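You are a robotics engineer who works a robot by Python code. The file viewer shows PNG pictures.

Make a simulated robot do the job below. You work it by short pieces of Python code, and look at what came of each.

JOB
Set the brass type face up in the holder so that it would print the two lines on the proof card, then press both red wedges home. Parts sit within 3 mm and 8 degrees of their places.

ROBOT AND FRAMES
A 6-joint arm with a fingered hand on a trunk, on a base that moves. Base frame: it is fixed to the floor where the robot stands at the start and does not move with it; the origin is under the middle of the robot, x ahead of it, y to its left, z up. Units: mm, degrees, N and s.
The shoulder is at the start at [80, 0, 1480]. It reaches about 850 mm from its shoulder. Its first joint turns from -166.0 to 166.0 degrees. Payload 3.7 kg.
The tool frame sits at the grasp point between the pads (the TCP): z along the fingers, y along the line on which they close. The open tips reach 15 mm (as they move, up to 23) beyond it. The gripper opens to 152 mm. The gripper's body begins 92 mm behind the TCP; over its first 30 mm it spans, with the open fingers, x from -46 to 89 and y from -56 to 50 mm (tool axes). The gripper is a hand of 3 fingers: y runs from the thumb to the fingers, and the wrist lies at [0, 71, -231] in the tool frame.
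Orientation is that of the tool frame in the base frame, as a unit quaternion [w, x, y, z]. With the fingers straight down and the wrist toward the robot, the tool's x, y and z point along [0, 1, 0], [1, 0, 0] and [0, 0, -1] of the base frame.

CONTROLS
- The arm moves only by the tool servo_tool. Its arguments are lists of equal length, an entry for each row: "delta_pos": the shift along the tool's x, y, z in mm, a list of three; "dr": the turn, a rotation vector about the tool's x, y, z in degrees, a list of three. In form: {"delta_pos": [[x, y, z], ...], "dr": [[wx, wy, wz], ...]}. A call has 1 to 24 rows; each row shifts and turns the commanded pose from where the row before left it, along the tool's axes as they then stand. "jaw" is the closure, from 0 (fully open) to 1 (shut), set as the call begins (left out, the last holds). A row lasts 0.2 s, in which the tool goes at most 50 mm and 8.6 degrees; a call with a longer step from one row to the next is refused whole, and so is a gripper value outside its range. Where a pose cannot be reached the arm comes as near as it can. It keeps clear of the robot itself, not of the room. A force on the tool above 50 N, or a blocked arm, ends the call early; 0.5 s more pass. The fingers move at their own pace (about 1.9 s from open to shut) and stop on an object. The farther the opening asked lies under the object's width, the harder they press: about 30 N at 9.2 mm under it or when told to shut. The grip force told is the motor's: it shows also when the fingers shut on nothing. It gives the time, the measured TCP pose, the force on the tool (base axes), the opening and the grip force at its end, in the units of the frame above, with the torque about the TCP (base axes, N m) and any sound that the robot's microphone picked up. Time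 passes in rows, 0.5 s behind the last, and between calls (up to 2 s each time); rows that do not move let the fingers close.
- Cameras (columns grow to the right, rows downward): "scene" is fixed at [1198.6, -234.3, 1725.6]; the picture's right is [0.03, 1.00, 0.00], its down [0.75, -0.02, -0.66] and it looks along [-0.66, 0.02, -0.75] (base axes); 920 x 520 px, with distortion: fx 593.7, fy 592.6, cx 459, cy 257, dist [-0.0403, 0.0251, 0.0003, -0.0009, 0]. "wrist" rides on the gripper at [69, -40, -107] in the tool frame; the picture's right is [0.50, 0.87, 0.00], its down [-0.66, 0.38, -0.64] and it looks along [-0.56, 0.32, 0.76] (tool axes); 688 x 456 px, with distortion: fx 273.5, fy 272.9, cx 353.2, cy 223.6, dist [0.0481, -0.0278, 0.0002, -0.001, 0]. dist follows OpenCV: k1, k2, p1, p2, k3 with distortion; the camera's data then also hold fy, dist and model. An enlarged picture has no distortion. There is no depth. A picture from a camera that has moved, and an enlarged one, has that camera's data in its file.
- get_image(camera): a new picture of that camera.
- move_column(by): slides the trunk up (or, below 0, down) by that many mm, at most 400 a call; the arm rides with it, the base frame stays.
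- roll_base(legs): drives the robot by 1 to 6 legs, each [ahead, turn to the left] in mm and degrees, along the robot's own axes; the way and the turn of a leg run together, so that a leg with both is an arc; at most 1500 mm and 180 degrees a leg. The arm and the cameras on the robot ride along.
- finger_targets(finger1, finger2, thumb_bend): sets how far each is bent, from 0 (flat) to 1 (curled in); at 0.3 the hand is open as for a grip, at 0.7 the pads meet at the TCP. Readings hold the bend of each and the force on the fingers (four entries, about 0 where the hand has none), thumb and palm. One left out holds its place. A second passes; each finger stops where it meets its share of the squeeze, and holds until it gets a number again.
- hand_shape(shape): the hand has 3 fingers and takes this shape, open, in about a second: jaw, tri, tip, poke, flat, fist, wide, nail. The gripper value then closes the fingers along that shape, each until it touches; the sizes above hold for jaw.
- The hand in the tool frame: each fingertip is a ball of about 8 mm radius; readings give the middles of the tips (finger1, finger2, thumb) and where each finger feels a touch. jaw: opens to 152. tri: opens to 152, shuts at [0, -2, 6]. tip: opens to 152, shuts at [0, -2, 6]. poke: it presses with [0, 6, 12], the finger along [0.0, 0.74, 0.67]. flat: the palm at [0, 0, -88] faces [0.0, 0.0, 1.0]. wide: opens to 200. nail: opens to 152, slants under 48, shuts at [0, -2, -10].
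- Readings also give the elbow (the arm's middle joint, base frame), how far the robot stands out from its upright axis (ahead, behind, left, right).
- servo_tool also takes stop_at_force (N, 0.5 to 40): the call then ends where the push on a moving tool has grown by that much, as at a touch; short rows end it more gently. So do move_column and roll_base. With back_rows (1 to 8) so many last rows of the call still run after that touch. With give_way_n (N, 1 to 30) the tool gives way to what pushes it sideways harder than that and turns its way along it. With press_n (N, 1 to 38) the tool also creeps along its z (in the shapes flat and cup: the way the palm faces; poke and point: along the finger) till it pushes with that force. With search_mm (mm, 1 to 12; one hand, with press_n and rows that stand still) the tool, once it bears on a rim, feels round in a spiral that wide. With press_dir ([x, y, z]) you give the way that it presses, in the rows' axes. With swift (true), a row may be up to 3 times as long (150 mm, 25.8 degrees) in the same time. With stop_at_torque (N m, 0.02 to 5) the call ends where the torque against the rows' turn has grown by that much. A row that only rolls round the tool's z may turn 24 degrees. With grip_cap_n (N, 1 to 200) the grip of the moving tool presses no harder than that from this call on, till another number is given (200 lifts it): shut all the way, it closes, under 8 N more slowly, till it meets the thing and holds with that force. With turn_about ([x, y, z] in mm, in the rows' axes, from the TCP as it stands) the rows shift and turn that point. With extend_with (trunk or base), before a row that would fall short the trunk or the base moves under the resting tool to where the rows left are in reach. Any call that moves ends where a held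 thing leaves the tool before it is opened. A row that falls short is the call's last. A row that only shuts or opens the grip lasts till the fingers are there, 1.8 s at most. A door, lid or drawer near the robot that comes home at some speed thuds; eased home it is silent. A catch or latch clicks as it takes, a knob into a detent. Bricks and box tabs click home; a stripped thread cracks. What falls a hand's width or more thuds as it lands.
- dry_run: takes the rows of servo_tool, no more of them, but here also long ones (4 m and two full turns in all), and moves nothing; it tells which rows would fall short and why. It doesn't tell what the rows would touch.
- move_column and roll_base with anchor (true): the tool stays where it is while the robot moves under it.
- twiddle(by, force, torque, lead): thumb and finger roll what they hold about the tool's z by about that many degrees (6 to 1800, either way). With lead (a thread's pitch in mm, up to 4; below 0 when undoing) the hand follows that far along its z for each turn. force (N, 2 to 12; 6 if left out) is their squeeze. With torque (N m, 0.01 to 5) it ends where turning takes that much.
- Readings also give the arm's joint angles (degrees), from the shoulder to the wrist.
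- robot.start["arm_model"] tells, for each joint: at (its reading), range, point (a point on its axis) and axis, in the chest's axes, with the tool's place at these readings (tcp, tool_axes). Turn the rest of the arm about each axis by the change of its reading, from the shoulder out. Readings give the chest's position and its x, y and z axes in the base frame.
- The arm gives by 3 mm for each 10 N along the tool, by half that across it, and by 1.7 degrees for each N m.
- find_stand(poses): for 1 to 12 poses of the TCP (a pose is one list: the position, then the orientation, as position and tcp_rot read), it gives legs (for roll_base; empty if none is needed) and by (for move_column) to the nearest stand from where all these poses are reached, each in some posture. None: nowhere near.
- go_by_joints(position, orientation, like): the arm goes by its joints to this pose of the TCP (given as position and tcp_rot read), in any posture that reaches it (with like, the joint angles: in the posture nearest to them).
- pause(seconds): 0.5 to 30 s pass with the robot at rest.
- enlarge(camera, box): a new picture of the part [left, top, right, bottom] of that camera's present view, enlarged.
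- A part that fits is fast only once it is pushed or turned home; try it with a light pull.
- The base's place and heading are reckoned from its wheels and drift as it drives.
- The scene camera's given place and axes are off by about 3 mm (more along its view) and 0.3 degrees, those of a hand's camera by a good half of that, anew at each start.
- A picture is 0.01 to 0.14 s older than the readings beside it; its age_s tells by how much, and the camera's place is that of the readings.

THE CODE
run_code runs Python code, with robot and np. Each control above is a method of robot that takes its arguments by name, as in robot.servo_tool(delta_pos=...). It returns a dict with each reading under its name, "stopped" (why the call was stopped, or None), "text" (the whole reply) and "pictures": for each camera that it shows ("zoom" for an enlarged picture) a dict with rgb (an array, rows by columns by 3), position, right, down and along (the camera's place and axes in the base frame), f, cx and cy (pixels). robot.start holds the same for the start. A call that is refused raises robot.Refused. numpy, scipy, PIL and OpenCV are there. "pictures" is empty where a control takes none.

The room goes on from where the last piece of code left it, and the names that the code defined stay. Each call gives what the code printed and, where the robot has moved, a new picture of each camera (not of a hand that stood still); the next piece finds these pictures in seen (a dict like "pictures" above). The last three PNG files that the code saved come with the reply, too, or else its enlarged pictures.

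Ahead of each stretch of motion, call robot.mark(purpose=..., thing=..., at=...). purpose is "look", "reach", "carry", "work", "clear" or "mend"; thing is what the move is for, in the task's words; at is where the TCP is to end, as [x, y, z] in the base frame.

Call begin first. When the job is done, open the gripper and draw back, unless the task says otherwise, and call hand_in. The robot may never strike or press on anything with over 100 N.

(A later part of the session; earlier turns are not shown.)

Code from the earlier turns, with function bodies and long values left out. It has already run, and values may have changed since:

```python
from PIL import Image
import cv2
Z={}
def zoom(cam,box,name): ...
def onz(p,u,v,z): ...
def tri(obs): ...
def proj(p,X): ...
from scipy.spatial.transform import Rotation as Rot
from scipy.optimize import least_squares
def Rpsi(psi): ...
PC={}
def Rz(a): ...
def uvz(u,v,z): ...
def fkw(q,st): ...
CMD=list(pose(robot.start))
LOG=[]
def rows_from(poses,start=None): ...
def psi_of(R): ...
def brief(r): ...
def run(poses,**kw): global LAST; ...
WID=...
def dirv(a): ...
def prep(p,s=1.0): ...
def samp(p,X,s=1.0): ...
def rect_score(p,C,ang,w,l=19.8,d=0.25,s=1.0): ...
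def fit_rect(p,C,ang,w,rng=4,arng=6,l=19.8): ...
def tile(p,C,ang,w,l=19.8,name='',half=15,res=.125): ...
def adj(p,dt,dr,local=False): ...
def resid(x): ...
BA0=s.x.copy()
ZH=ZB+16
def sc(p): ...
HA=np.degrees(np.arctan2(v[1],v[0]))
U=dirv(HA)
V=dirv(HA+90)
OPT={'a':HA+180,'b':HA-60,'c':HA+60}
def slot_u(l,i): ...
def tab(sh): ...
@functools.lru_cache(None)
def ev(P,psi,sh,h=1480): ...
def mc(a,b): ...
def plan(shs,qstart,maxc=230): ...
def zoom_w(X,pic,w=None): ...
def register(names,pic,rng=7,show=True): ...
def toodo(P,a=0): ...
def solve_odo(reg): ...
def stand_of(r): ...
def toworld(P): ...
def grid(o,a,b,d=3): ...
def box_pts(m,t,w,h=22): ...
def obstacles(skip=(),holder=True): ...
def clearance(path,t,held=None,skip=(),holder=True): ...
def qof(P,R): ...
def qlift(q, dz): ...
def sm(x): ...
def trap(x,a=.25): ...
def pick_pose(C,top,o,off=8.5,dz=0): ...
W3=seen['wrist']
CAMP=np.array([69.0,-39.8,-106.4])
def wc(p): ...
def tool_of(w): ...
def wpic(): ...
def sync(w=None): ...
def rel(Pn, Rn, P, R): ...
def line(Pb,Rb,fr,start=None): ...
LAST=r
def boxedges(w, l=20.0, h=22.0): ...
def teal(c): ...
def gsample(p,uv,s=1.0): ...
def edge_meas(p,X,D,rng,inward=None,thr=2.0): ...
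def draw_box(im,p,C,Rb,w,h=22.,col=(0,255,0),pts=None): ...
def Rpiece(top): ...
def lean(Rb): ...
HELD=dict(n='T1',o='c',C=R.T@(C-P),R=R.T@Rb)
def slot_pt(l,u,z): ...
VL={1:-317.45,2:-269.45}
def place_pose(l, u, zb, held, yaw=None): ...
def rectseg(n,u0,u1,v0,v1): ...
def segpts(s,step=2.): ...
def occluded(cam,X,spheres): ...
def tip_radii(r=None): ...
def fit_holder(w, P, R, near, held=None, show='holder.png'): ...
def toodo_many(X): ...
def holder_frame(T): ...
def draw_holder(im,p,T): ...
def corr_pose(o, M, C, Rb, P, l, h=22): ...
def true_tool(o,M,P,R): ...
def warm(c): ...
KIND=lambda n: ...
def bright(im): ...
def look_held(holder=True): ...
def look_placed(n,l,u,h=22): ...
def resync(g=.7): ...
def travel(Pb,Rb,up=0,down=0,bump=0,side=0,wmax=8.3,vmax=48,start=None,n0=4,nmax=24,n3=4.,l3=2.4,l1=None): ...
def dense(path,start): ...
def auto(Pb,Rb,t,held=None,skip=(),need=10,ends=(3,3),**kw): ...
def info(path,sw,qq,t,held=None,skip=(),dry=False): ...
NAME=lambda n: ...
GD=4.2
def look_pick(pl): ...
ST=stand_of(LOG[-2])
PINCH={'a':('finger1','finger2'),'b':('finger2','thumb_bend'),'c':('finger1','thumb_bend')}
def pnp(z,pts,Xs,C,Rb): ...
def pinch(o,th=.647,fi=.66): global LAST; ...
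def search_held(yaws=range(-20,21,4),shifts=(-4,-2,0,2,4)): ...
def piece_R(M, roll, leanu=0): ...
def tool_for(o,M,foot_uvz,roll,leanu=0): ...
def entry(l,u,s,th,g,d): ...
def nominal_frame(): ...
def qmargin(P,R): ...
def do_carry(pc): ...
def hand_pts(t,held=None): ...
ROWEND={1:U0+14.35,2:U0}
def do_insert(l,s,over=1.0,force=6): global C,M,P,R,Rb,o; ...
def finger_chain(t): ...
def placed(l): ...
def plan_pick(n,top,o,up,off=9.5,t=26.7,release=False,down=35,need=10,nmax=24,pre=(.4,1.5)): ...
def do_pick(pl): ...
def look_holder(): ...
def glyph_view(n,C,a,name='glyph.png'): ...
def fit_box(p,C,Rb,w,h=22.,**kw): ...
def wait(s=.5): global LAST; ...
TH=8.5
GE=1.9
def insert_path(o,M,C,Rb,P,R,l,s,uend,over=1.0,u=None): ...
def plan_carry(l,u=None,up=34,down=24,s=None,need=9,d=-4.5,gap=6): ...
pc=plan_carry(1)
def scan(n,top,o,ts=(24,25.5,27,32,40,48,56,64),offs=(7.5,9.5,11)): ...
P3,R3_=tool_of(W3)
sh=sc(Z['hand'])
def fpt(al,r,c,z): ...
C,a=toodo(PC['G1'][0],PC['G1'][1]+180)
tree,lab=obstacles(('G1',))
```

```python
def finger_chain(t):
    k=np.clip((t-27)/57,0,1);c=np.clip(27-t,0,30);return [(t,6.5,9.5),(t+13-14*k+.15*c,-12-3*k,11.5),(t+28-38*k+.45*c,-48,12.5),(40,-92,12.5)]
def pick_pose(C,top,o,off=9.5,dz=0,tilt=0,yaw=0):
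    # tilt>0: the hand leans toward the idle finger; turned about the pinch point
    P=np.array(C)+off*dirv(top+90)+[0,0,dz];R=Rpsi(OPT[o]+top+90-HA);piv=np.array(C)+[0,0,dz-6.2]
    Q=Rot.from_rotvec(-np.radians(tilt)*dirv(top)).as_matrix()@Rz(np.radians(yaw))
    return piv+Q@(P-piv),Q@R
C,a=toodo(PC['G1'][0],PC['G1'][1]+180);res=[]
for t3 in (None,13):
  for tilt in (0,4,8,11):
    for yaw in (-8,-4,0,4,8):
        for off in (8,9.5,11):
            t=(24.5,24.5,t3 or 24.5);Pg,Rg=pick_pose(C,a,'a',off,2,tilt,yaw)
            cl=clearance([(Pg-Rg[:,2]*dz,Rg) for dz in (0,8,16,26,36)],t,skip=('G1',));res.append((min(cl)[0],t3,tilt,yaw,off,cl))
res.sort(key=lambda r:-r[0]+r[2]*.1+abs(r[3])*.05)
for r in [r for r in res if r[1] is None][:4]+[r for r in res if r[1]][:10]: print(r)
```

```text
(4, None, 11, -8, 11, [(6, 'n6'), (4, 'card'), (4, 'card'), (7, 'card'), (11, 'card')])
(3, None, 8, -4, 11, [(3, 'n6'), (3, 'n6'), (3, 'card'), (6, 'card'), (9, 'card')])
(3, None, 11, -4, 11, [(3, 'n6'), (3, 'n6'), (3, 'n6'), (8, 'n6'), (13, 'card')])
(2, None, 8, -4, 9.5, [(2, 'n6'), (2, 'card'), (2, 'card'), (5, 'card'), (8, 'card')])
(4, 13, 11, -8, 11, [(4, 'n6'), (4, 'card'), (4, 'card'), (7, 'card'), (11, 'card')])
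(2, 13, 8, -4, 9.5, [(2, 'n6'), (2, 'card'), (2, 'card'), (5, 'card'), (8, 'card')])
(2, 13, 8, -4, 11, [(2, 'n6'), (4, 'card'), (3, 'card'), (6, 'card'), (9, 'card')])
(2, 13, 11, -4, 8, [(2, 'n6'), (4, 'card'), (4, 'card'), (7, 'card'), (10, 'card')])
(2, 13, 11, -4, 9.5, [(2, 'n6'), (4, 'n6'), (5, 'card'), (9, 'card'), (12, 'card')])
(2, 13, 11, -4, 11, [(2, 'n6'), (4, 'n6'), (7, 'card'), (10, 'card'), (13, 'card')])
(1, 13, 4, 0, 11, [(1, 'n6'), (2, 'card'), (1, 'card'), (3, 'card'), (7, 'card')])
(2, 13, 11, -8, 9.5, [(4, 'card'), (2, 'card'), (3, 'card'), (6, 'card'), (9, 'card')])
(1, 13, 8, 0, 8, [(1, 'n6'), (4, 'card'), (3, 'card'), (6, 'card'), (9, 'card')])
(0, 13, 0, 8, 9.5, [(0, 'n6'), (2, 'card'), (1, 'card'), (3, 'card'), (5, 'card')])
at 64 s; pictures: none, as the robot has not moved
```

```python
def qlift(q,dz):
    P,R=fkw(q,ST);n=qof(P+(np.array(dz) if np.ndim(dz) else np.array([0,0,dz])),R);n[5]=max(n[5],min(-111.5,q[5]));return n
def travel(Pb,Rb,up=0,down=0,bump=0,side=0,wmax=8.3,vmax=48,start=None,n0=4,nmax=24,n3=4.,l3=2.4,l1=None):
    Pa,Ra=start or CMD;qa=qof(Pa,Ra);qb=qof(Pb,Rb);q1=qlift(qa,up);q2=qlift(qb,down);up=np.linalg.norm(up);down=np.linalg.norm(down)
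    n1=0 if up==0 else (2.5 if up<=30 else 3.5)
    if down==0: n3=l3=0
    if l1 is None: l1=n1*.6
    ang=max(np.abs(qb-qa)[6]*.8,np.degrees(Rot.from_matrix(Ra.T@Rb).magnitude()))
    left=qb[0]<qa[0]
    for w,vm in ((wmax,vmax),(10,55),(12,60),(14,65),(16,70),(19,75),(22,85),(25,100)):
      for n in range(max(n0,int(ang/w+l1+l3)),nmax+1):
        n2=n-l1-l3
        if n2<2: continue
        path=[];qq=[]
        for k in range(1,n+1):
            x=(k-l1)/n2;a=min(.35,2.8/n2)
            f1=sm(k/n1) if n1 else 1;f3=1-sm((n-k)/n3) if n3 else 0
            fs=trap((x-side)/(1-side),.35 if side else a) if left else trap(x/(1-side),.35 if side else a)
            so=side*.4;fo=trap(x/(1-so),a) if left else trap((x-so)/(1-so),a)
            f2=np.full(7,fo);f2[0]=fs
            q=qa+(q1-qa)*f1+(q2-q1)*f2+(qb-q2)*f3;b=np.sin(np.pi*trap(x,a))
            if bump:
                P,R=fkw(q,ST);m=qof(P+[0,0,bump*b],R);q[1],q[3]=m[1],m[3]
            qq.append(q);path.append(fkw(q,ST))
        path[-1]=(np.array(Pb,float),Rb)
        dp,dr=rows_from(path,(Pa,Ra))
        if np.linalg.norm(dp,axis=1).max()<=vm and np.linalg.norm(dr,axis=1).max()<=w: return path,w>8.5,np.array(qq)
    raise Exception('no timing')
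def plan_pick(n,top,o,up,off=9.5,t=26.7,release=False,down=35,need=10,nmax=24,pre=(.4,1.5),tilt=0,yaw=0,dz=0,**kw):
    resync();C,a=toodo(PC[n][0],top);Pg,Rg=pick_pose(C,a,o,off,6.2-GD+dz,tilt,yaw);jaw=None if np.ndim(t) else round((84-t)/75.4,3)
    pre=[(CMD[0]+[0,0,z],CMD[1]) for z in pre] if release else []
    path,sw,qq=auto(Pg,Rg,t,up=up,down=down,start=pre[-1] if pre else None,nmax=nmax-len(pre),need=need,ends=(3 if np.any(up) else 1,4),**kw)
    path=pre+path;ok,cl=info(path,sw,qq,t);return dict(n=n,top=top,o=o,path=path,sw=sw,ok=ok,cl=cl[2:],Pg=Pg,jaw=jaw,off=off,rel=release)
def do_pick(pl):
    robot.mark(purpose='reach',thing=NAME(pl['n']),at=pl['Pg'].round().tolist())
    r=run(pl['path'],swift=pl['sw'],**({} if pl['jaw'] is None else {'jaw':pl['jaw']}));print(r['fingertips'],r['bend'],r['finger forces']);return look_pick(pl)
bend_of=lambda t:round(.3+(84-t)/188,3)
def fingers(t1=None,t2=None,t3=None):
    global LAST
    r=robot.finger_targets(**{k:bend_of(t) for k,t in zip(('finger1','finger2','thumb_bend'),(t1,t2,t3)) if t is not None});LAST=r;LOG.append(r)
    print('t',r['time'],'bend',r['bend'],'forces',r['finger forces'],'tips',r['fingertips'],np.round(tip_radii(),1),'F',r['force'],r['stopped']);return r
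C,a=toodo(PC['G1'][0],PC['G1'][1]+180)
for t3 in (60,66,72):
    Pg,Rg=pick_pose(C,a,'a',11,2,0,8);print(t3,clearance([(Pg+(np.array([0,0,1])-.45*V)*dz,Rg) for dz in (0,4,8,12,18,26,36)],(26.5,26.5,t3),skip=('G1',)))
```

```text
60 [(5, 'card'), (6, 'card'), (7, 'card'), (8, 'card'), (10, 'card'), (15, 'card'), (22, 'card')]
66 [(5, 'card'), (6, 'card'), (7, 'card'), (8, 'card'), (10, 'card'), (15, 'card'), (22, 'card')]
72 [(4, 'holder'), (3, 'holder'), (3, 'holder'), (4, 'holder'), (8, 'holder'), (15, 'card'), (22, 'card')]
at 64 s; pictures: none, as the robot has not moved
```

```python
robot.mark(purpose='clear',thing='brass type X',at=CMD[0].round().tolist())
fingers(26.5,26.5,63)
resync();t=tip_radii();DG=np.array([0,0,1])-.45*V
Pg,Rg=pick_pose(C,a,'a',11,2,0,8)
path,sw,qq=auto(Pg+DG*20,Rg,t,up=26,down=DG*22,need=9,ends=(3,2));ok,cl=info(path,sw,qq,t)
if ok and min(cl[1:])>=4:
    robot.mark(purpose='reach',thing='spacer',at=Pg.round().tolist())
    r=run(path,swift=sw)
    pl=dict(n='G1',top=PC['G1'][1]+180,o='a');HELD['sc']=1.;look_pick(pl);look_holder()
```

```text
t 64.8 bend [0.6, 0.6, 0.43] forces [0.1, 0.0, 0.0, 0.0, 0.0, 0.0] tips [[23.6, 13.3, 6.1], [-24.0, 14.4, 6.4], [0.0, -62.8, 5.6]] [27.1 28.  62.8] F [-0.1, -0.5, 0.2] None
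bump,side (12, 0) clear 10
rows 22 swift True maxrot 18.9 maxtilt 61 q6min -96.9 q7 147.0 -83.0 q4min 57.0
5A2 15A2 12A2 10A2 20ho 22ho . . . . . . . . . 21ho 21n6 24ca 23ca 18ca 13ca 10G1
every row is in reach
t 69.5 P [690.5  30.1 933.3] err [-0.9  0.   0. ] rot err [-0.13, 0.1, -0.26] psi 103.6 F [0.6, -0.3, 0.4] w 65.4 g 0.1 q [-49.7, 31.0, 0.0, 57.8, -39.7, -94.7, -82.6] stop None
cam-tool [690.5, 29.98, 934.42] vs cmd [-0.89, -0.08, 1.12] [-0.27, 0.02, -0.25]
rect [0.8 0.4 0. ] [11.81, 20.03, 3.46] box (114, 92) yaw err -7.7 off 19.79 side 1.48 top in tool z 22.75
at 70 s; pictures: scene, wrist, pick.png, holder.png
```

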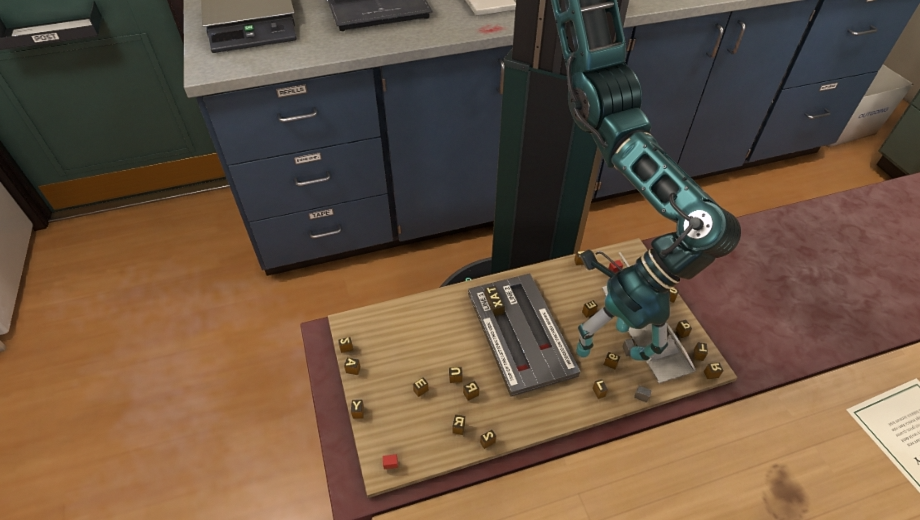

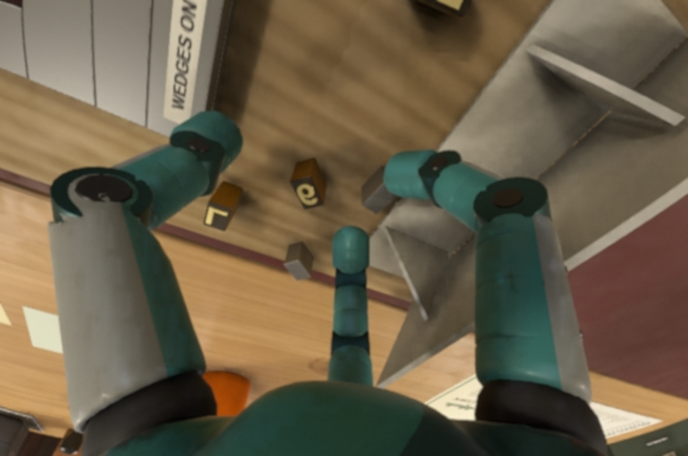

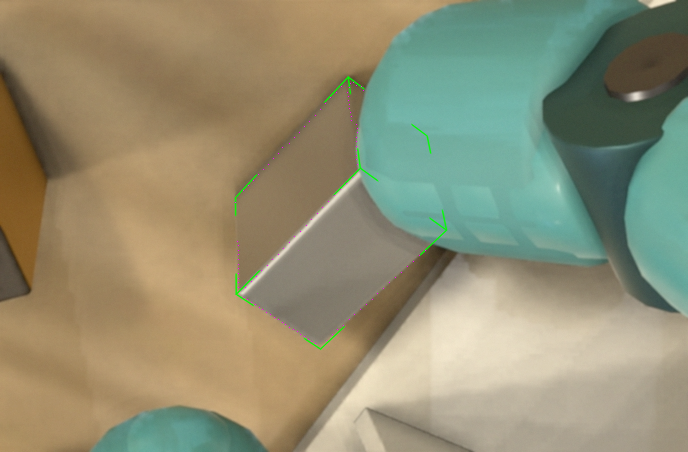

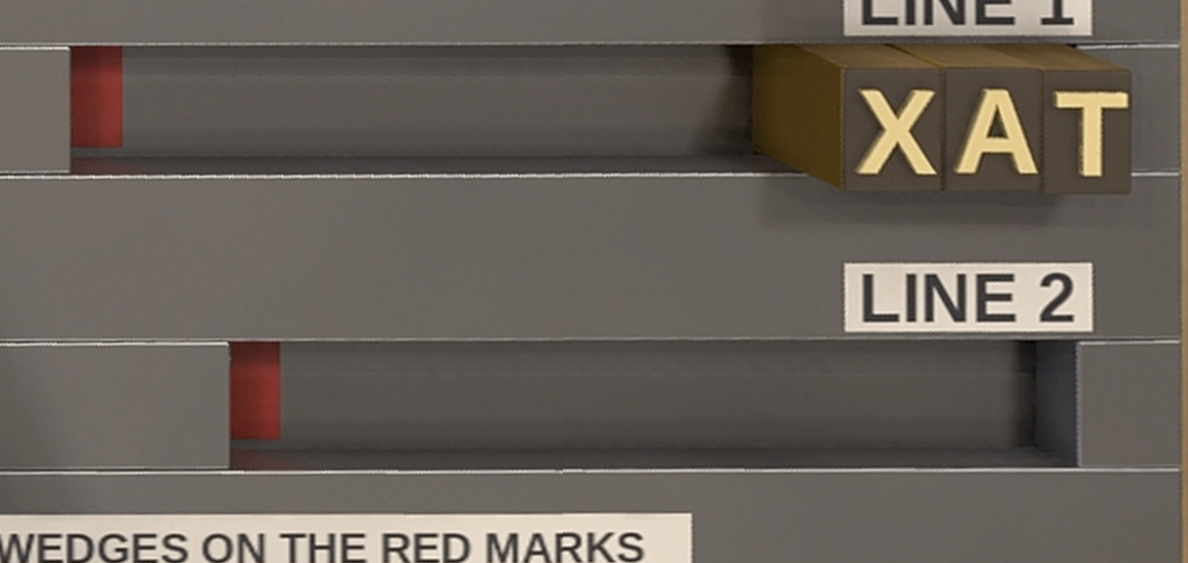

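```python
w=wpic();P,R=tool_of(w)
for uv in [(688,184),(568,272),(470,335),(383,387)]:
    q=toworld(onz(wc(w),*uv,979.5));print(np.array([q@U,q@V]),end=' ')
Cn=P+R@HELD['C'];Cn=onz(wc(w),*proj(wc(w),Cn)[0],911.3);an=lean(R@HELD['R'])[1];print(Cn,an)
Pg,Rg=pick_pose(Cn,an,'a',11,6.2-3.8,0,8);Pc,Rc=rel(Pg,Rg,P,R)
path=line(Pc,Rc,[.15,.4,.65,.88,1]);print(clearance([(p-CMD[0]+P,r) for p,r in path],tip_radii()))
r=run(path,stop_at_force=3);print(r['finger forces'])
def look_pick(pl):
    n=pl['n'];w,P,R=sync();C,a=toodo(PC[n][0],pl['top']);z=zoom_w(C-[0,0,6],w,125);h={'G':19.5,'W':20}.get(n[0],22);HELD['sc']=1.
    f=fit_rect(z,C,a,WID[n],3,2,20)
    Cb,Rb,q,pts=fit_box(z,f[0],Rpiece(f[1]),WID[n],h,taper=n[0]=='W',prior=(3,.5),kind=KIND(n),rngs=(5,3,3))
    cz=z['position'][2];zt=.6*C[2]+.25*(cz-(cz-C[2])*20.05/f[3])+.15*Cb[2];s=(cz-zt)/(cz-Cb[2]);im=bright(z['rgb']);draw_box(im,z,Cb,Rb,WID[n],h,pts=pts);Image.fromarray(im).save('pick.png')
    Cs=z['position']+(Cb-z['position'])*s;d=Cs-P
    print('rect',f[0]-C,np.round(f[2:],2).tolist(),'box',q,'dz',round(Cb[2]-C[2],2),'scale',round(s,4),'yaw err',round((lean(Rb)[1]-(psi_of(R)-OPT[pl['o']]-90+HA)+180)%360-180,1),'off',round(-d@dirv(a+90),2),'side',round(d@dirv(a),2),'top in tool z',round(-d[2],2))
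    HELD.clear();HELD.update(n=n,o=pl['o'],h=h,C=R.T@(Cs-P),R=R.T@Rb,sc=s);return -d@dirv(a+90),d@dirv(a),-d[2]
e=look_pick(pl)
```

```text
[592.7 -98.6] [630.7 -95. ] [678.8 -94. ] [747.7 -96.5] [687.2  49.7 911.3] -174.1
[(9, 'card'), (6, 'G1'), (4, 'G1'), (3, 'G1'), (3, 'G1')]
t 70.9 P [690.2  40.  912.6] err [-0.5  0.9  0. ] rot err [0.07, 0.06, -0.14] psi 104.0 F [-0.9, -0.6, 0.0] w 65.4 g 0.0 q [-50.5, 32.6, 0.0, 50.5, -39.0, -90.4, -78.6] stop None
[0.1, 0.0, 0.0, 0.1, 0.1, 0.1]
cam-tool [691.78, 39.95, 913.95] vs cmd [1.09, 0.82, 1.38] [0.03, 0.16, -0.06]
rect [2.4 1.1 0. ] [11.71, 20.05, 5.42] box (149, 115) dz 1.46 scale 1.0114 yaw err -8.3 off 10.73 side 2.1 top in tool z 2.43
at 71 s; pictures: scene, wrist, pick.png
```

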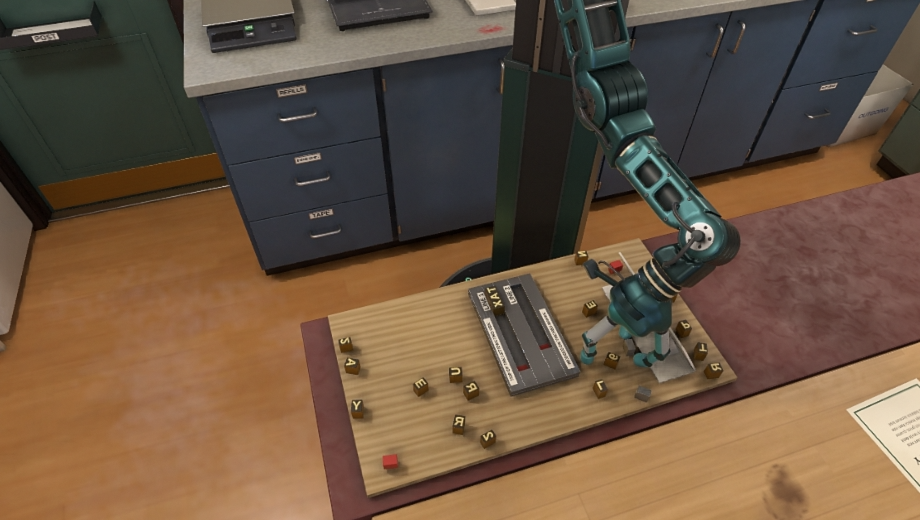

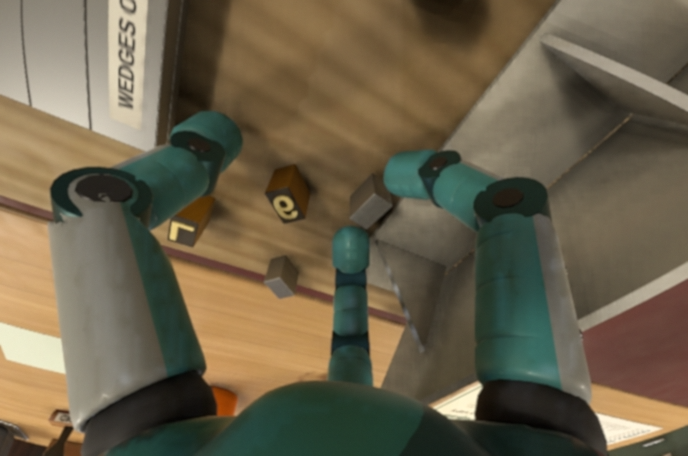

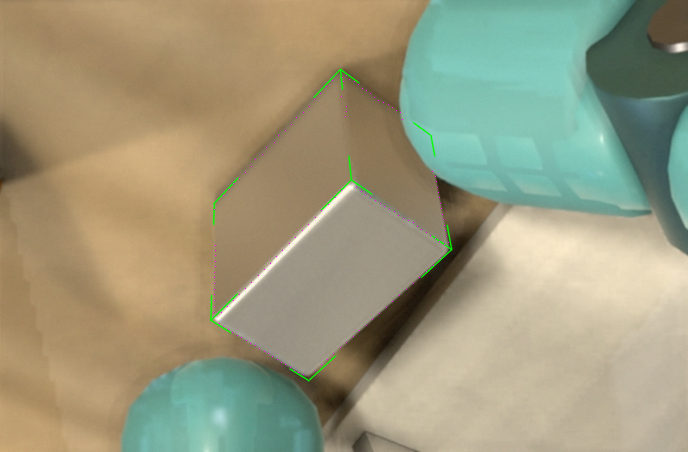

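```python
def pinch(o,th=.652,fi=.655,aa=.658):
    global LAST
    kw={k:(th if k=='thumb_bend' else fi) for k in PINCH[o]}
    if o=='a': kw={'finger1':aa,'finger2':aa}
    r=robot.finger_targets(**kw);LAST=r;LOG.append(r)
    print('t',r['time'],'bend',r['bend'],'forces',r['finger forces'],'tips',r['fingertips'],np.round(tip_radii(),1),'touch',r.get('touch'),'g',r['finger_force'],'F',r['force'],r['stopped']);return r
pinch('a');C,Rb,P,R=search_held()
pc=plan_carry(1,up=DG*36,need=8)
```

```text
t 72.1 bend [0.65, 0.64, 0.43] forces [5.3, 5.3, 0.0, 0.0, 0.0, 0.0] tips [[15.0, 8.5, 7.2], [-16.8, 9.6, 7.2], [0.0, -62.8, 5.6]] [17.2 19.3 62.8] touch [[8.5, 9.3, 6.8], [-10.8, 9.4, 7.2], None] g 5.6 F [0.3, -0.3, 0.3] None
fit (107, 93) in hand [-2.1  9.3  2.4] [691.4  49.2 911.7] lean ([-0.8, 1.3], np.float64(-168.32)) turned 5.9
sides [(-1, np.float64(30.4)), (1, np.float64(26.0))] upright 29.8
bump,side (0, 0) clear 9
rows 23 swift True maxrot 18.1 maxtilt 53 q6min -95.7 q7 -80.0 142.0 q4min 52.0
9ca 10n6 11n6 10n6 12ho 9ho 11ho 14ho 15ho 14ho 13ho 12ho 12ho 11ho 10ho 11ho 15ho 18X 15X 13X 8X 6X 5ho
every row is in reach
at 72 s; pictures: scene, wrist, tips.png
```

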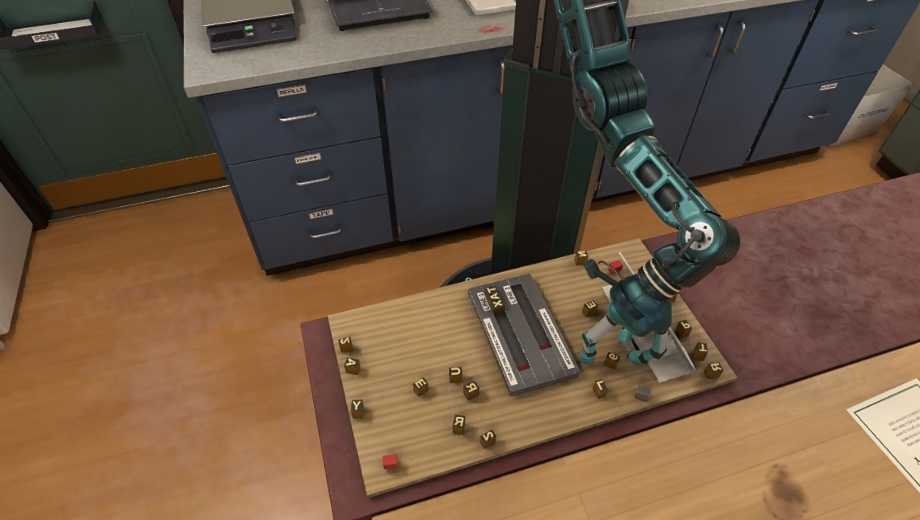

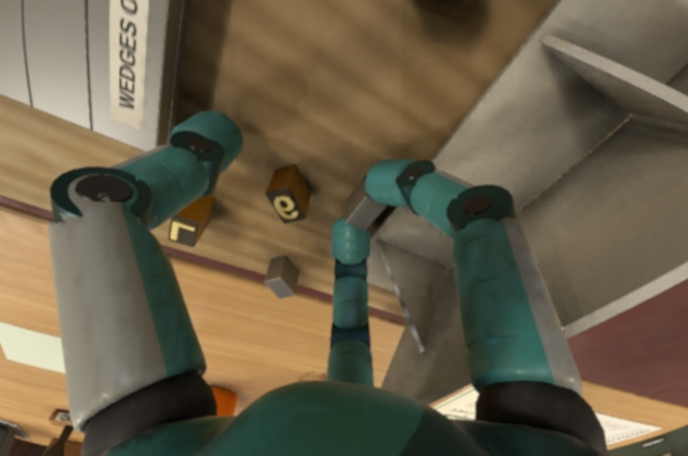

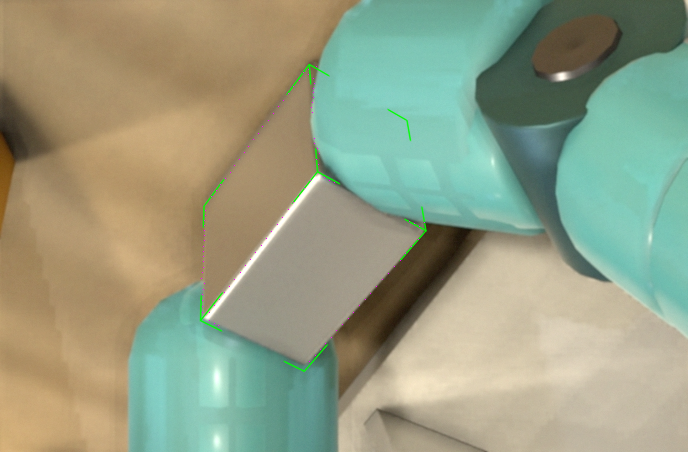

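```python
def plan_carry(l,u=None,up=36,down=26,s=None,need=12,d=-4.5,gap=6,ends=(3,3)):
    resync();o,M=nominal_frame();c=[];u=u or ROWEND[l]+gap+WID[HELD['n']]/2
    for s_ in ((-1,1) if s is None else (s,)):
        Ph,Rh=tool_for(o,M,entry(l,u,s_,TH,GE,d),s_*TH);c.append((min(qmargin(Ph,Rh),qmargin(Ph+[0,0,15],Rh),7)-.2*np.degrees(np.arccos(-Rh[2,2])),s_,Ph,Rh))
    print('sides',[(x[1],round(qmargin(x[2],x[3]),1)) for x in c],'upright',round(qmargin(*tool_for(o,M,[u,VL[l],900],0)),1));_,s,Ph,Rh=max(c,key=lambda x:x[0]);t=tip_radii()
    path,sw,qq=auto(Ph,Rh,t,held=HELD['C'],skip=(HELD['n'],),up=up,down=down,need=need,ends=ends)
    ok,cl=info(path,sw,qq,t,HELD['C'],(HELD['n'],));return dict(l=l,u=u,s=s,path=path,sw=sw,ok=ok,cl=cl)
pc=plan_carry(1,up=DG*38,need=12,ends=(4,3))
if pc['ok'] and min(pc['cl'])>=3: o,M,C,Rb,P,R=do_carry(pc)
```

```text
sides [(-1, np.float64(30.4)), (1, np.float64(26.0))] upright 29.8
bump,side (0, 0) clear 12
rows 23 swift True maxrot 18.1 maxtilt 53 q6min -96.0 q7 -80.0 142.0 q4min 52.0
9ca 9n6 13n6 13n6 15ho 12ho 13ho 16ho 17ho 16ho 15ho 15ho 14ho 13ho 13ho 14ho 17ho 20X 17X 15X 8X 6X 5ho
every row is in reach
t 77.0 P [ 632.3 -155.1  935.1] err [-1.8  0.1 -0.3] rot err [-0.19, 0.12, 0.13] psi -161.8 F [-0.5, -0.3, 0.2] w 58.3 g 5.6 q [-6.2, 9.4, 0.0, 91.6, 30.4, -72.9, 141.5] stop None
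[5.5, 5.4, 0.0, 0.0, 0.0, 0.0] [18.8 18.9 62.8]
cam-tool [632.97, -156.1, 935.25] vs cmd [-1.08, -0.89, -0.19] [-0.24, 0.11, 0.12]
holder [-0.38, 0.18, -0.12, 0.0, -0.03, 0.1] n 607 inl 492 mad 0.24
fit (107, 94) in hand [-0.4  9.1  1.6] top uvz [556.37, -321.6, 933.79] foot [556.46, -319.08, 914.45] lean,yaw ([0.7, 7.4], np.float64(-86.39))
at 77 s; pictures: scene, wrist, tips.png
```

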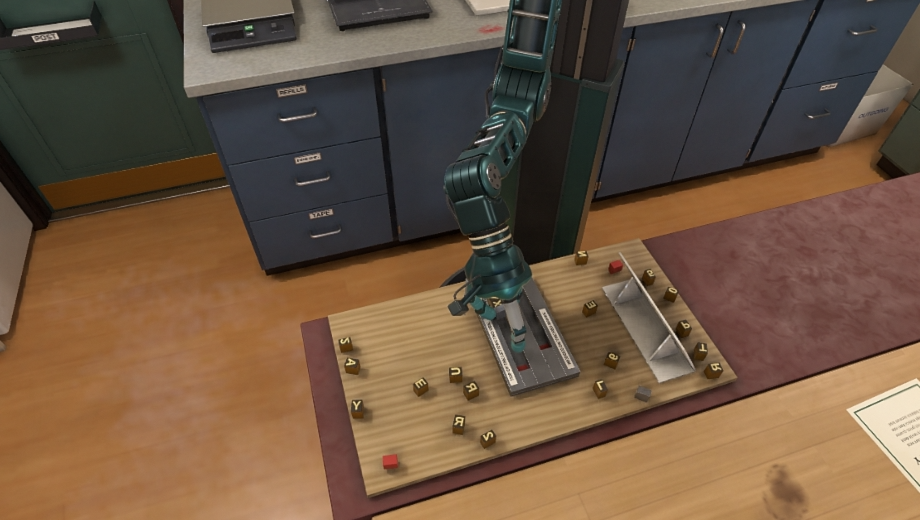

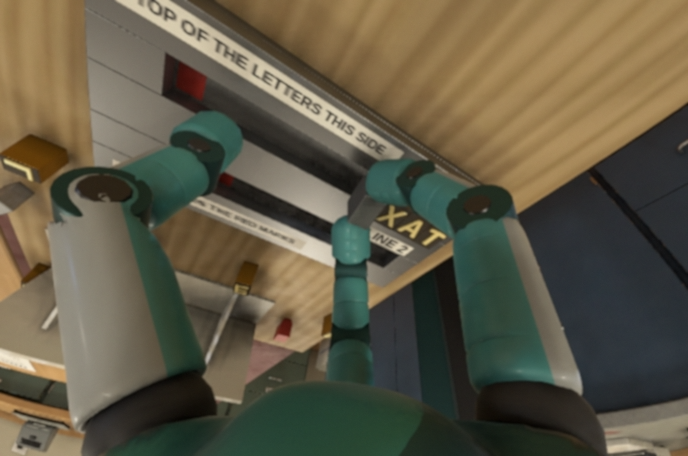

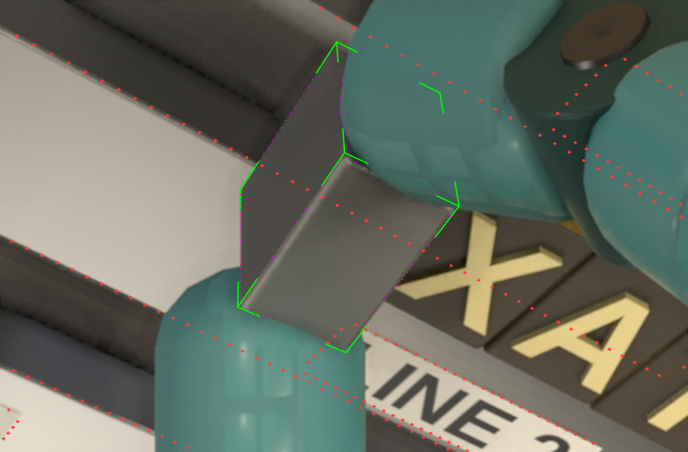

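```python
def insert_path(o,M,C,Rb,P,R,l,s,uend,over=1.0,u=None):
    foot=M.T@(C+Rb@[0,0,-HELD['h']]-o);u=foot[0] if u is None else u;th=float(np.clip(-s*lean(M.T@Rb)[0][1],8,9.5))
    d0=ZH-(foot[2]-10*np.sin(np.radians(th)))
    Pt,Rt=tool_for(o,M,[u,VL[l],900],0);low=min((M.T@(Pt+Rt@np.array(t)-o))[2] for t in LAST['fingertips'])-8.3
    zf=max(ZH-10+1.2,900+ZH+1.0-low);hi=20*np.sin(np.radians(th))
    seq=[(entry(l,u,s,th,GE,d),s*th) for d in (min(d0+1.2,-2.2),-1.2,.4)]
    seq+=[(entry(l,u,s,th,GE-.3,hi-1.2),s*th),(entry(l,u,s,th,.3,hi-.7),s*th),(entry(l,u,s,th,-.3,hi),s*th),(entry(l,u,s,th-1,-.1,hi+1.5),s*(th-1))]
    ue=uend-over
    seq+=[(entry(l,u,s,4.5,.3,min(5.8,ZH-zf)),s*4.5),([u+(ue-u)*.1,VL[l],min(zf+.8,903)],s*1.5),([u+(ue-u)*.4,VL[l],zf],0),([u+(ue-u)*.75,VL[l],zf],0),([ue+.4,VL[l],zf],0),([ue,VL[l],zf],0)]
    path=[rel(*tool_for(o,M,f,ro),P,R) for f,ro in seq]
    print('zf',round(zf,1),'slide',round(u-ue,1),'qmargin',round(min(qmargin(*p) for p in path),1));return path
WID['G1']=WID['G2']=11.85
do_insert(1,pc['s'],over=.6)
```

```text
zf 902.8 slide 6.1 qmargin 25.4
t 79.9 P [ 627.5 -153.3  924.8] err [ 0.2 -0.1  0.9] rot err [0.27, -0.18, 0.18] psi -165.3 F [0.9, 1.3, 0.9] w 59.8 g 4.7 q [-10.7, 4.9, 0.0, 95.2, 21.7, -65.7, 145.8] stop None
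[4.2, 6.0, 0.1, 0.0, 0.0, 0.1] [19.4 18.5 62.8]
cam-tool [628.23, -153.1, 924.9] vs cmd [0.96, 0.09, 0.95] [0.29, -0.2, 0.17]
holder [0.94, 0.59, 1.01, 0.03, -0.0, 0.1] n 610 inl 495 mad 0.29
fit (92, 76) in hand [0.3 8.9 1.6] top uvz [551.5, -317.78, 922.28] foot [552.02, -318.13, 902.79] lean,yaw ([1.6, -1.0], np.float64(-90.71))
wanted u 551.005
at 80 s; pictures: scene, wrist, tips.png
```

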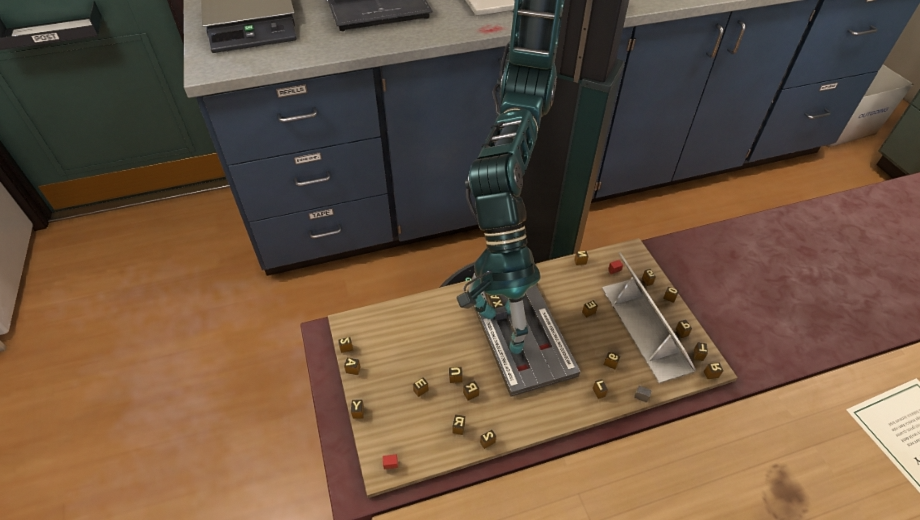

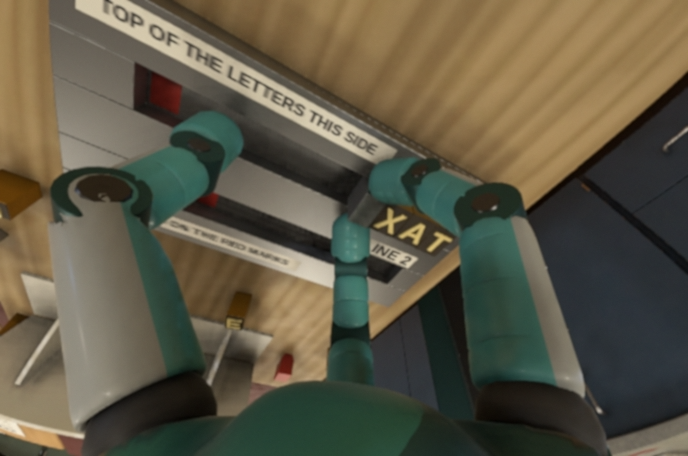

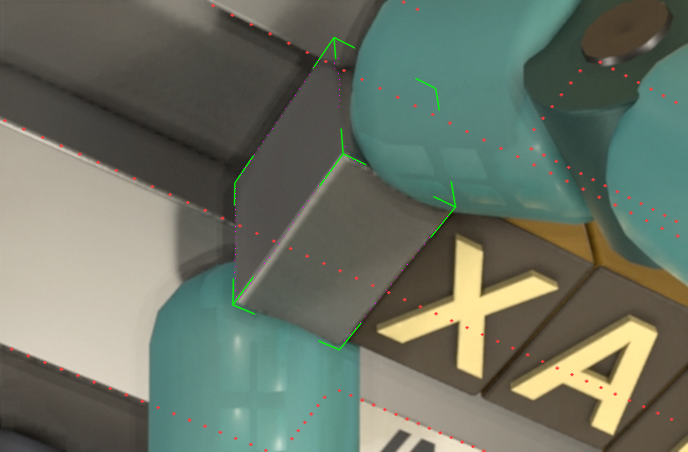

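```python
placed(1)
def scan2(n,top,o,t3s=(26.7,),tilts=(0,),yaws=(-10,-5,0,5,10),offs=(8,9.5,11.5),t=26,skip=(),rolls=(0,),top_n=6,dirs=None):
    C,a=toodo(PC[n][0],top);res=[]
    for t3 in t3s:
      for tilt in tilts:
       for ro in rolls:
        for yaw in yaws:
          for off in offs:
            tt={'a':(t,t,t3),'b':(t3,t,t),'c':(t,t3,t)}[o];Pg,Rg=pick_pose(C,a,o,off,2,tilt,yaw)
            Q=Rot.from_rotvec(np.radians(ro)*dirv(a+90)).as_matrix();piv=C-[0,0,4];Pg,Rg=piv+Q@(Pg-piv),Q@Rg
            cl=clearance([(Pg-Rg[:,2]*dz,Rg) for dz in (0,8,16,26,36)],tt,skip=(n,)+tuple(skip));res.append((min(cl)[0],t3,tilt,ro,yaw,off,round(qmargin(Pg,Rg),1),cl))
    res.sort(key=lambda r:-min(r[0],8)+abs(r[2])*.25+abs(r[4])*.08+abs(r[3])*.2+abs(r[5]-9.5)*.2)
    for r in res[:top_n]: print(n,r)
print(PC['R3'][0]@U,PC['R3'][0]@V,PC['T2'][0]@U,PC['T2'][0]@V,PC['n0'][0]@U,PC['n0'][0]@V)
scan2('R3',PC['R3'][1],'a');scan2('R3',PC['R3'][1],'a',rolls=(-6,6))
scan2('T2',PC['T2'][1],'a',skip=('R3',));scan2('E2',PC['E2'][1],'c',top_n=2);scan2('E1',PC['E1'][1],'a',top_n=2)
```

```text
752.3458182642532 -30.989801931877192 714.8553504440165 -30.74103495279411 597.5374795870546 -16.282204800933325
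R3 (1, 26.7, 0, 0, -10, 9.5, np.float64(6.6), [(1, 'card'), (5, 'card'), (9, 'card'), (14, 'card'), (18, 'card')])
R3 (1, 26.7, 0, 0, -10, 8, np.float64(8.1), [(1, 'card'), (5, 'card'), (9, 'card'), (14, 'card'), (19, 'card')])
R3 (0, 26.7, 0, 0, -5, 8, np.float64(11.8), [(0, 'card'), (4, 'card'), (8, 'card'), (12, 'card'), (17, 'card')])
R3 (0, 26.7, 0, 0, -10, 11.5, np.float64(4.5), [(0, 'card'), (4, 'card'), (8, 'card'), (13, 'card'), (18, 'card')])
R3 (-1, 26.7, 0, 0, -5, 9.5, np.float64(10.1), [(-1, 'card'), (3, 'card'), (7, 'card'), (12, 'card'), (17, 'card')])
R3 (-1, 26.7, 0, 0, -5, 11.5, np.float64(7.9), [(-1, 'card'), (3, 'card'), (7, 'card'), (12, 'card'), (17, 'card')])
R3 (3, 26.7, 0, -6, -10, 8, np.float64(-7.5), [(3, 'card'), (7, 'card'), (12, 'card'), (18, 'card'), (23, 'card')])
R3 (2, 26.7, 0, -6, -5, 9.5, np.float64(-4.7), [(2, 'card'), (6, 'card'), (11, 'card'), (17, 'card'), (23, 'card')])
R3 (2, 26.7, 0, -6, -5, 8, np.float64(-3.1), [(2, 'card'), (6, 'card'), (11, 'card'), (17, 'card'), (23, 'card')])
R3 (2, 26.7, 0, -6, -5, 11.5, np.float64(-6.8), [(2, 'card'), (6, 'card'), (11, 'card'), (17, 'card'), (22, 'card')])
R3 (2, 26.7, 0, -6, -10, 9.5, np.float64(-9.0), [(2, 'card'), (7, 'card'), (11, 'card'), (17, 'card'), (23, 'card')])
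R3 (1, 26.7, 0, -6, 0, 9.5, np.float64(-1.0), [(1, 'card'), (6, 'card'), (10, 'card'), (16, 'card'), (22, 'card')])
T2 (3, 26.7, 0, 0, -5, 11.5, np.float64(38.6), [(3, 'P'), (8, 'card'), (12, 'card'), (16, 'card'), (21, 'card')])
T2 (2, 26.7, 0, 0, -5, 9.5, np.float64(40.2), [(2, 'P'), (6, 'card'), (10, 'card'), (15, 'card'), (20, 'card')])
T2 (2, 26.7, 0, 0, 0, 11.5, np.float64(33.6), [(2, 'P'), (7, 'P'), (12, 'P'), (18, 'card'), (23, 'card')])
T2 (2, 26.7, 0, 0, -10, 11.5, np.float64(43.2), [(2, 'card'), (6, 'card'), (10, 'card'), (15, 'card'), (20, 'card')])
T2 (1, 26.7, 0, 0, -5, 8, np.float64(41.4), [(1, 'P'), (5, 'card'), (9, 'card'), (14, 'card'), (19, 'card')])
T2 (1, 26.7, 0, 0, -10, 9.5, np.float64(44.9), [(1, 'card'), (4, 'card'), (8, 'card'), (13, 'card'), (18, 'card')])
E2 (0, 26.7, 0, 0, -10, 9.5, np.float64(28.5), [(4, 'card'), (2, 'card'), (0, 'card'), (3, 'card'), (7, 'card')])
E2 (0, 26.7, 0, 0, -10, 8, np.float64(28.6), [(4, 'card'), (2, 'card'), (0, 'card'), (3, 'card'), (7, 'card')])
E1 (14, 26.7, 0, 0, 0, 9.5, np.float64(-14.7), [(14, 'U'), (18, 'U'), (21, 'U'), (26, 'U'), (33, 'U')])
E1 (15, 26.7, 0, 0, 0, 8, np.float64(-13.9), [(15, 'U'), (18, 'U'), (22, 'U'), (27, 'U'), (33, 'U')])
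at 80 s; pictures: none, as the robot has not moved
```

```python
zc=adj(adj(Z['card'],BA0[6:9],BA0[9:12],True),BA0[14:17],BA0[17:20])
for a_,b_ in [((223,417),(sc(Z['b']),507,205)),((326,390.5),(sc(Z['b']),574,331)),((356,7),(sc(Z['a']),121,103))]:
    X,e=tri([(zc,*a_),b_]);print(np.array([X@U,X@V,X[2]]),e)
X=onz(zc,452,80,894);print(X@U,X@V)
```

```text
[ 740.4 -103.   982.9] [0.31, 0.31]
[739.4 -53.1 895.3] [0.55, 0.55]
[ 540.4 -104.1  983.5] [0.02, 0.02]
539.4227755487816 -55.625781930437974
at 80 s; pictures: none, as the robot has not moved
```

```python
CARD=[grid(uvz(539.6,-54,894.5),200.5*U,-49.5*V+[0,0,88.7],2),grid(uvz(539.6,-56.6,893),200.5*U,-49.5*V+[0,0,88.7],2),grid(uvz(541,-120,895),200*U,65*V)]
for u in (581,701):
    for f in np.linspace(0,1,30): a=uvz(u,-116+19*f,895+66*f);b=uvz(u,-57-40*f,895+66*f);CARD.append(grid(a,b-a,U*.1))
CARD=np.vstack(CARD)
def _hand_pts(t,held=None):
    P=[]
    for al,ti in zip((30,150,270),t if np.ndim(t) else (t,t,t)):
        ch=np.array(finger_chain(ti),float)
        for j,(a,b) in enumerate(zip(ch[:-1],ch[1:])):
            for f in np.linspace(0,1,6):
                r,z,_=a+(b-a)*f
                for c in (-1,1): P.append(np.r_[fpt(al,r,c*(2.6 if j==0 else 3),z),8.3 if j==0 else 8.5])
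        for (r,z,_),rad,hw in ((ch[1],8.5,10.5),(ch[2],10.5,12)):
            for c in (-1,1):
                for k in range(8): P.append(np.r_[fpt(al,r+(rad-1.5)*np.cos(k*np.pi/4),c*(hw-1.5),z+(rad-1.5)*np.sin(k*np.pi/4)),1.8])
    return np.array(P+[[0,0,-135,58],[69,-40,-112,22]])
w=wpic();P,R=tool_of(w);im=w['rgb'].copy()
for x in _hand_pts(tip_radii())[:-2]:
    X=P+R@x[:3];u,v=proj(wc(w),X)[0];d=(X-w['position'])@w['along']
    if d>25 and x[3]<3 and 0<u<688 and 0<v<456: cv2.circle(im,(int(u),int(v)),2,(255,0,0),-1)
Image.fromarray(im).save('tips.png')
ST1=ST;ST=(*ST1[:3],1400.)
scan2('R3',PC['R3'][1],'a',rolls=(0,-5,-9),yaws=(-15,-10,-5,0),offs=(8,10))
scan2('T2',PC['T2'][1],'a',skip=('R3',),rolls=(0,-5,5),tilts=(0,-4,4),t3s=(26,40,55),offs=(9.5,11.5),yaws=(-10,-5,0,5));scan2('E1',PC['E1'][1],'a',top_n=1)
ST=ST1
```

```text
R3 (2, 26.7, 0, -9, 0, 10, np.float64(22.6), [(2, 'card'), (7, 'card'), (11, 'card'), (18, 'card'), (24, 'card')])
R3 (3, 26.7, 0, -9, -15, 10, np.float64(35.5), [(3, 'card'), (7, 'card'), (12, 'card'), (19, 'card'), (25, 'card')])
R3 (2, 26.7, 0, -9, 0, 8, np.float64(22.5), [(2, 'card'), (7, 'card'), (12, 'card'), (18, 'card'), (24, 'card')])
R3 (2, 26.7, 0, -5, -15, 10, np.float64(39.0), [(2, 'card'), (6, 'card'), (11, 'card'), (16, 'card'), (22, 'card')])
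R3 (2, 26.7, 0, -9, -5, 10, np.float64(28.8), [(2, 'card'), (7, 'card'), (12, 'card'), (18, 'card'), (24, 'card')])
R3 (3, 26.7, 0, -9, -15, 8, np.float64(37.4), [(3, 'card'), (8, 'card'), (13, 'card'), (19, 'card'), (25, 'card')])
T2 (3, 26, 0, 0, 0, 11.5, np.float64(38.2), [(3, 'P'), (8, 'P'), (12, 'card'), (17, 'card'), (22, 'card')])
T2 (4, 26, 4, 0, 0, 11.5, np.float64(37.5), [(4, 'P'), (9, 'P'), (13, 'P'), (20, 'card'), (25, 'card')])
T2 (3, 40, 0, 0, 0, 11.5, np.float64(38.2), [(3, 'P'), (8, 'P'), (12, 'card'), (17, 'card'), (22, 'card')])
T2 (4, 40, 4, 0, 0, 11.5, np.float64(37.5), [(4, 'P'), (9, 'P'), (13, 'P'), (20, 'card'), (25, 'card')])
T2 (3, 55, 0, 0, 0, 11.5, np.float64(38.2), [(3, 'P'), (8, 'P'), (12, 'card'), (17, 'card'), (22, 'card')])
T2 (4, 55, 4, 0, 0, 11.5, np.float64(37.5), [(4, 'P'), (9, 'P'), (13, 'P'), (20, 'card'), (25, 'card')])
E1 (13, 26.7, 0, 0, 0, 9.5, np.float64(39.8), [(13, 'U'), (17, 'U'), (20, 'U'), (25, 'U'), (32, 'U')])
at 80 s; pictures: tips.png
```

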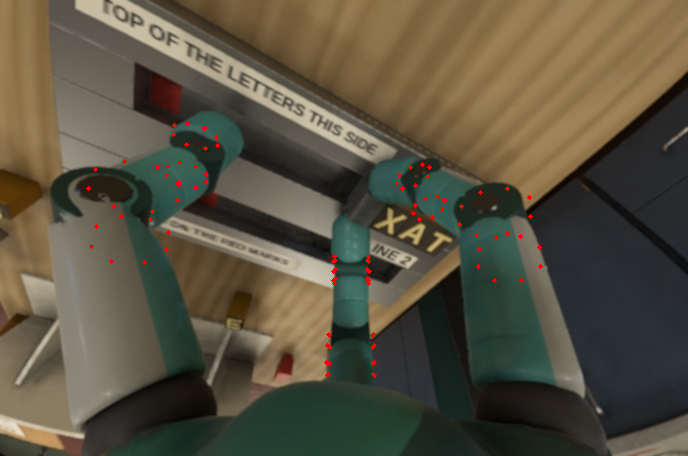

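```python
z1=zoom('wrist',[400,140,560,260],'a');z2=zoom('wrist',[270,215,430,385],'b')
```

```text
a 3.78 times; it has an f, cx and cy of its own 1033.0 -128.5 314.8 (452, 688, 3)
b 2.69 times; it has an f, cx and cy of its own 735.3 352.1 23.1 (452, 688, 3)
at 80 s; pictures: a.png, b.png
```

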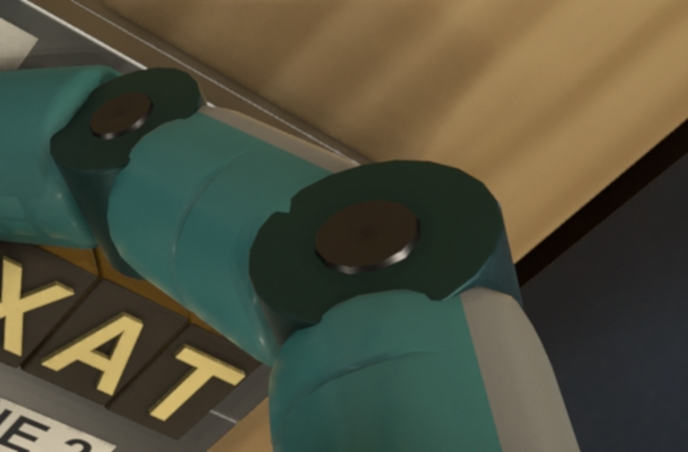

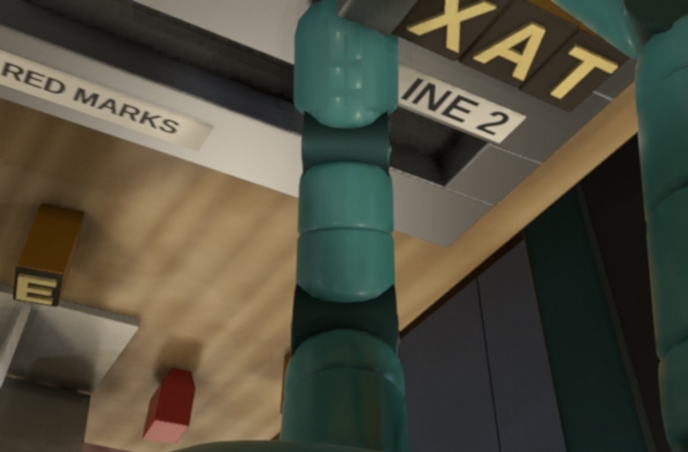

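```python
for nm,cap,row,hwpx,rpx in (('PIP',(366,233),318,53,(251,503)),('DIP',(121,114),140,43,(52,200))):
    def f(x):
        a=proj(wc(z1),P+R@fpt(30,x[0],-x[1]-.8,x[2]))[0]-cap
        b=proj(wc(z2),[P+R@fpt(150,x[0]-.5,c*x[1],x[2]) for c in(-1,1)])
        return np.r_[a,(b[:,1].mean()-row)*.3,(abs(b[0,0]-b[1,0])/2-hwpx*.96)*2]
    s=least_squares(f,[45,10,-30]);d=np.linalg.norm(fpt(30,s.x[0],-s.x[1],s.x[2])-CAMP);print(nm,s.x,s.fun,'radius',(rpx[1]-rpx[0])/2/z1['f']*d*.9)
```

```text
PIP [ 50.6   9.1 -42.6] [-0.8 -0.9  7.1 -1. ] radius 9.674824063881138
DIP [ 36.6   8.3 -10.3] [-0.7 -0.6  3.9 -0.7] radius 7.327697116863372
at 80 s; pictures: none, as the robot has not moved
```

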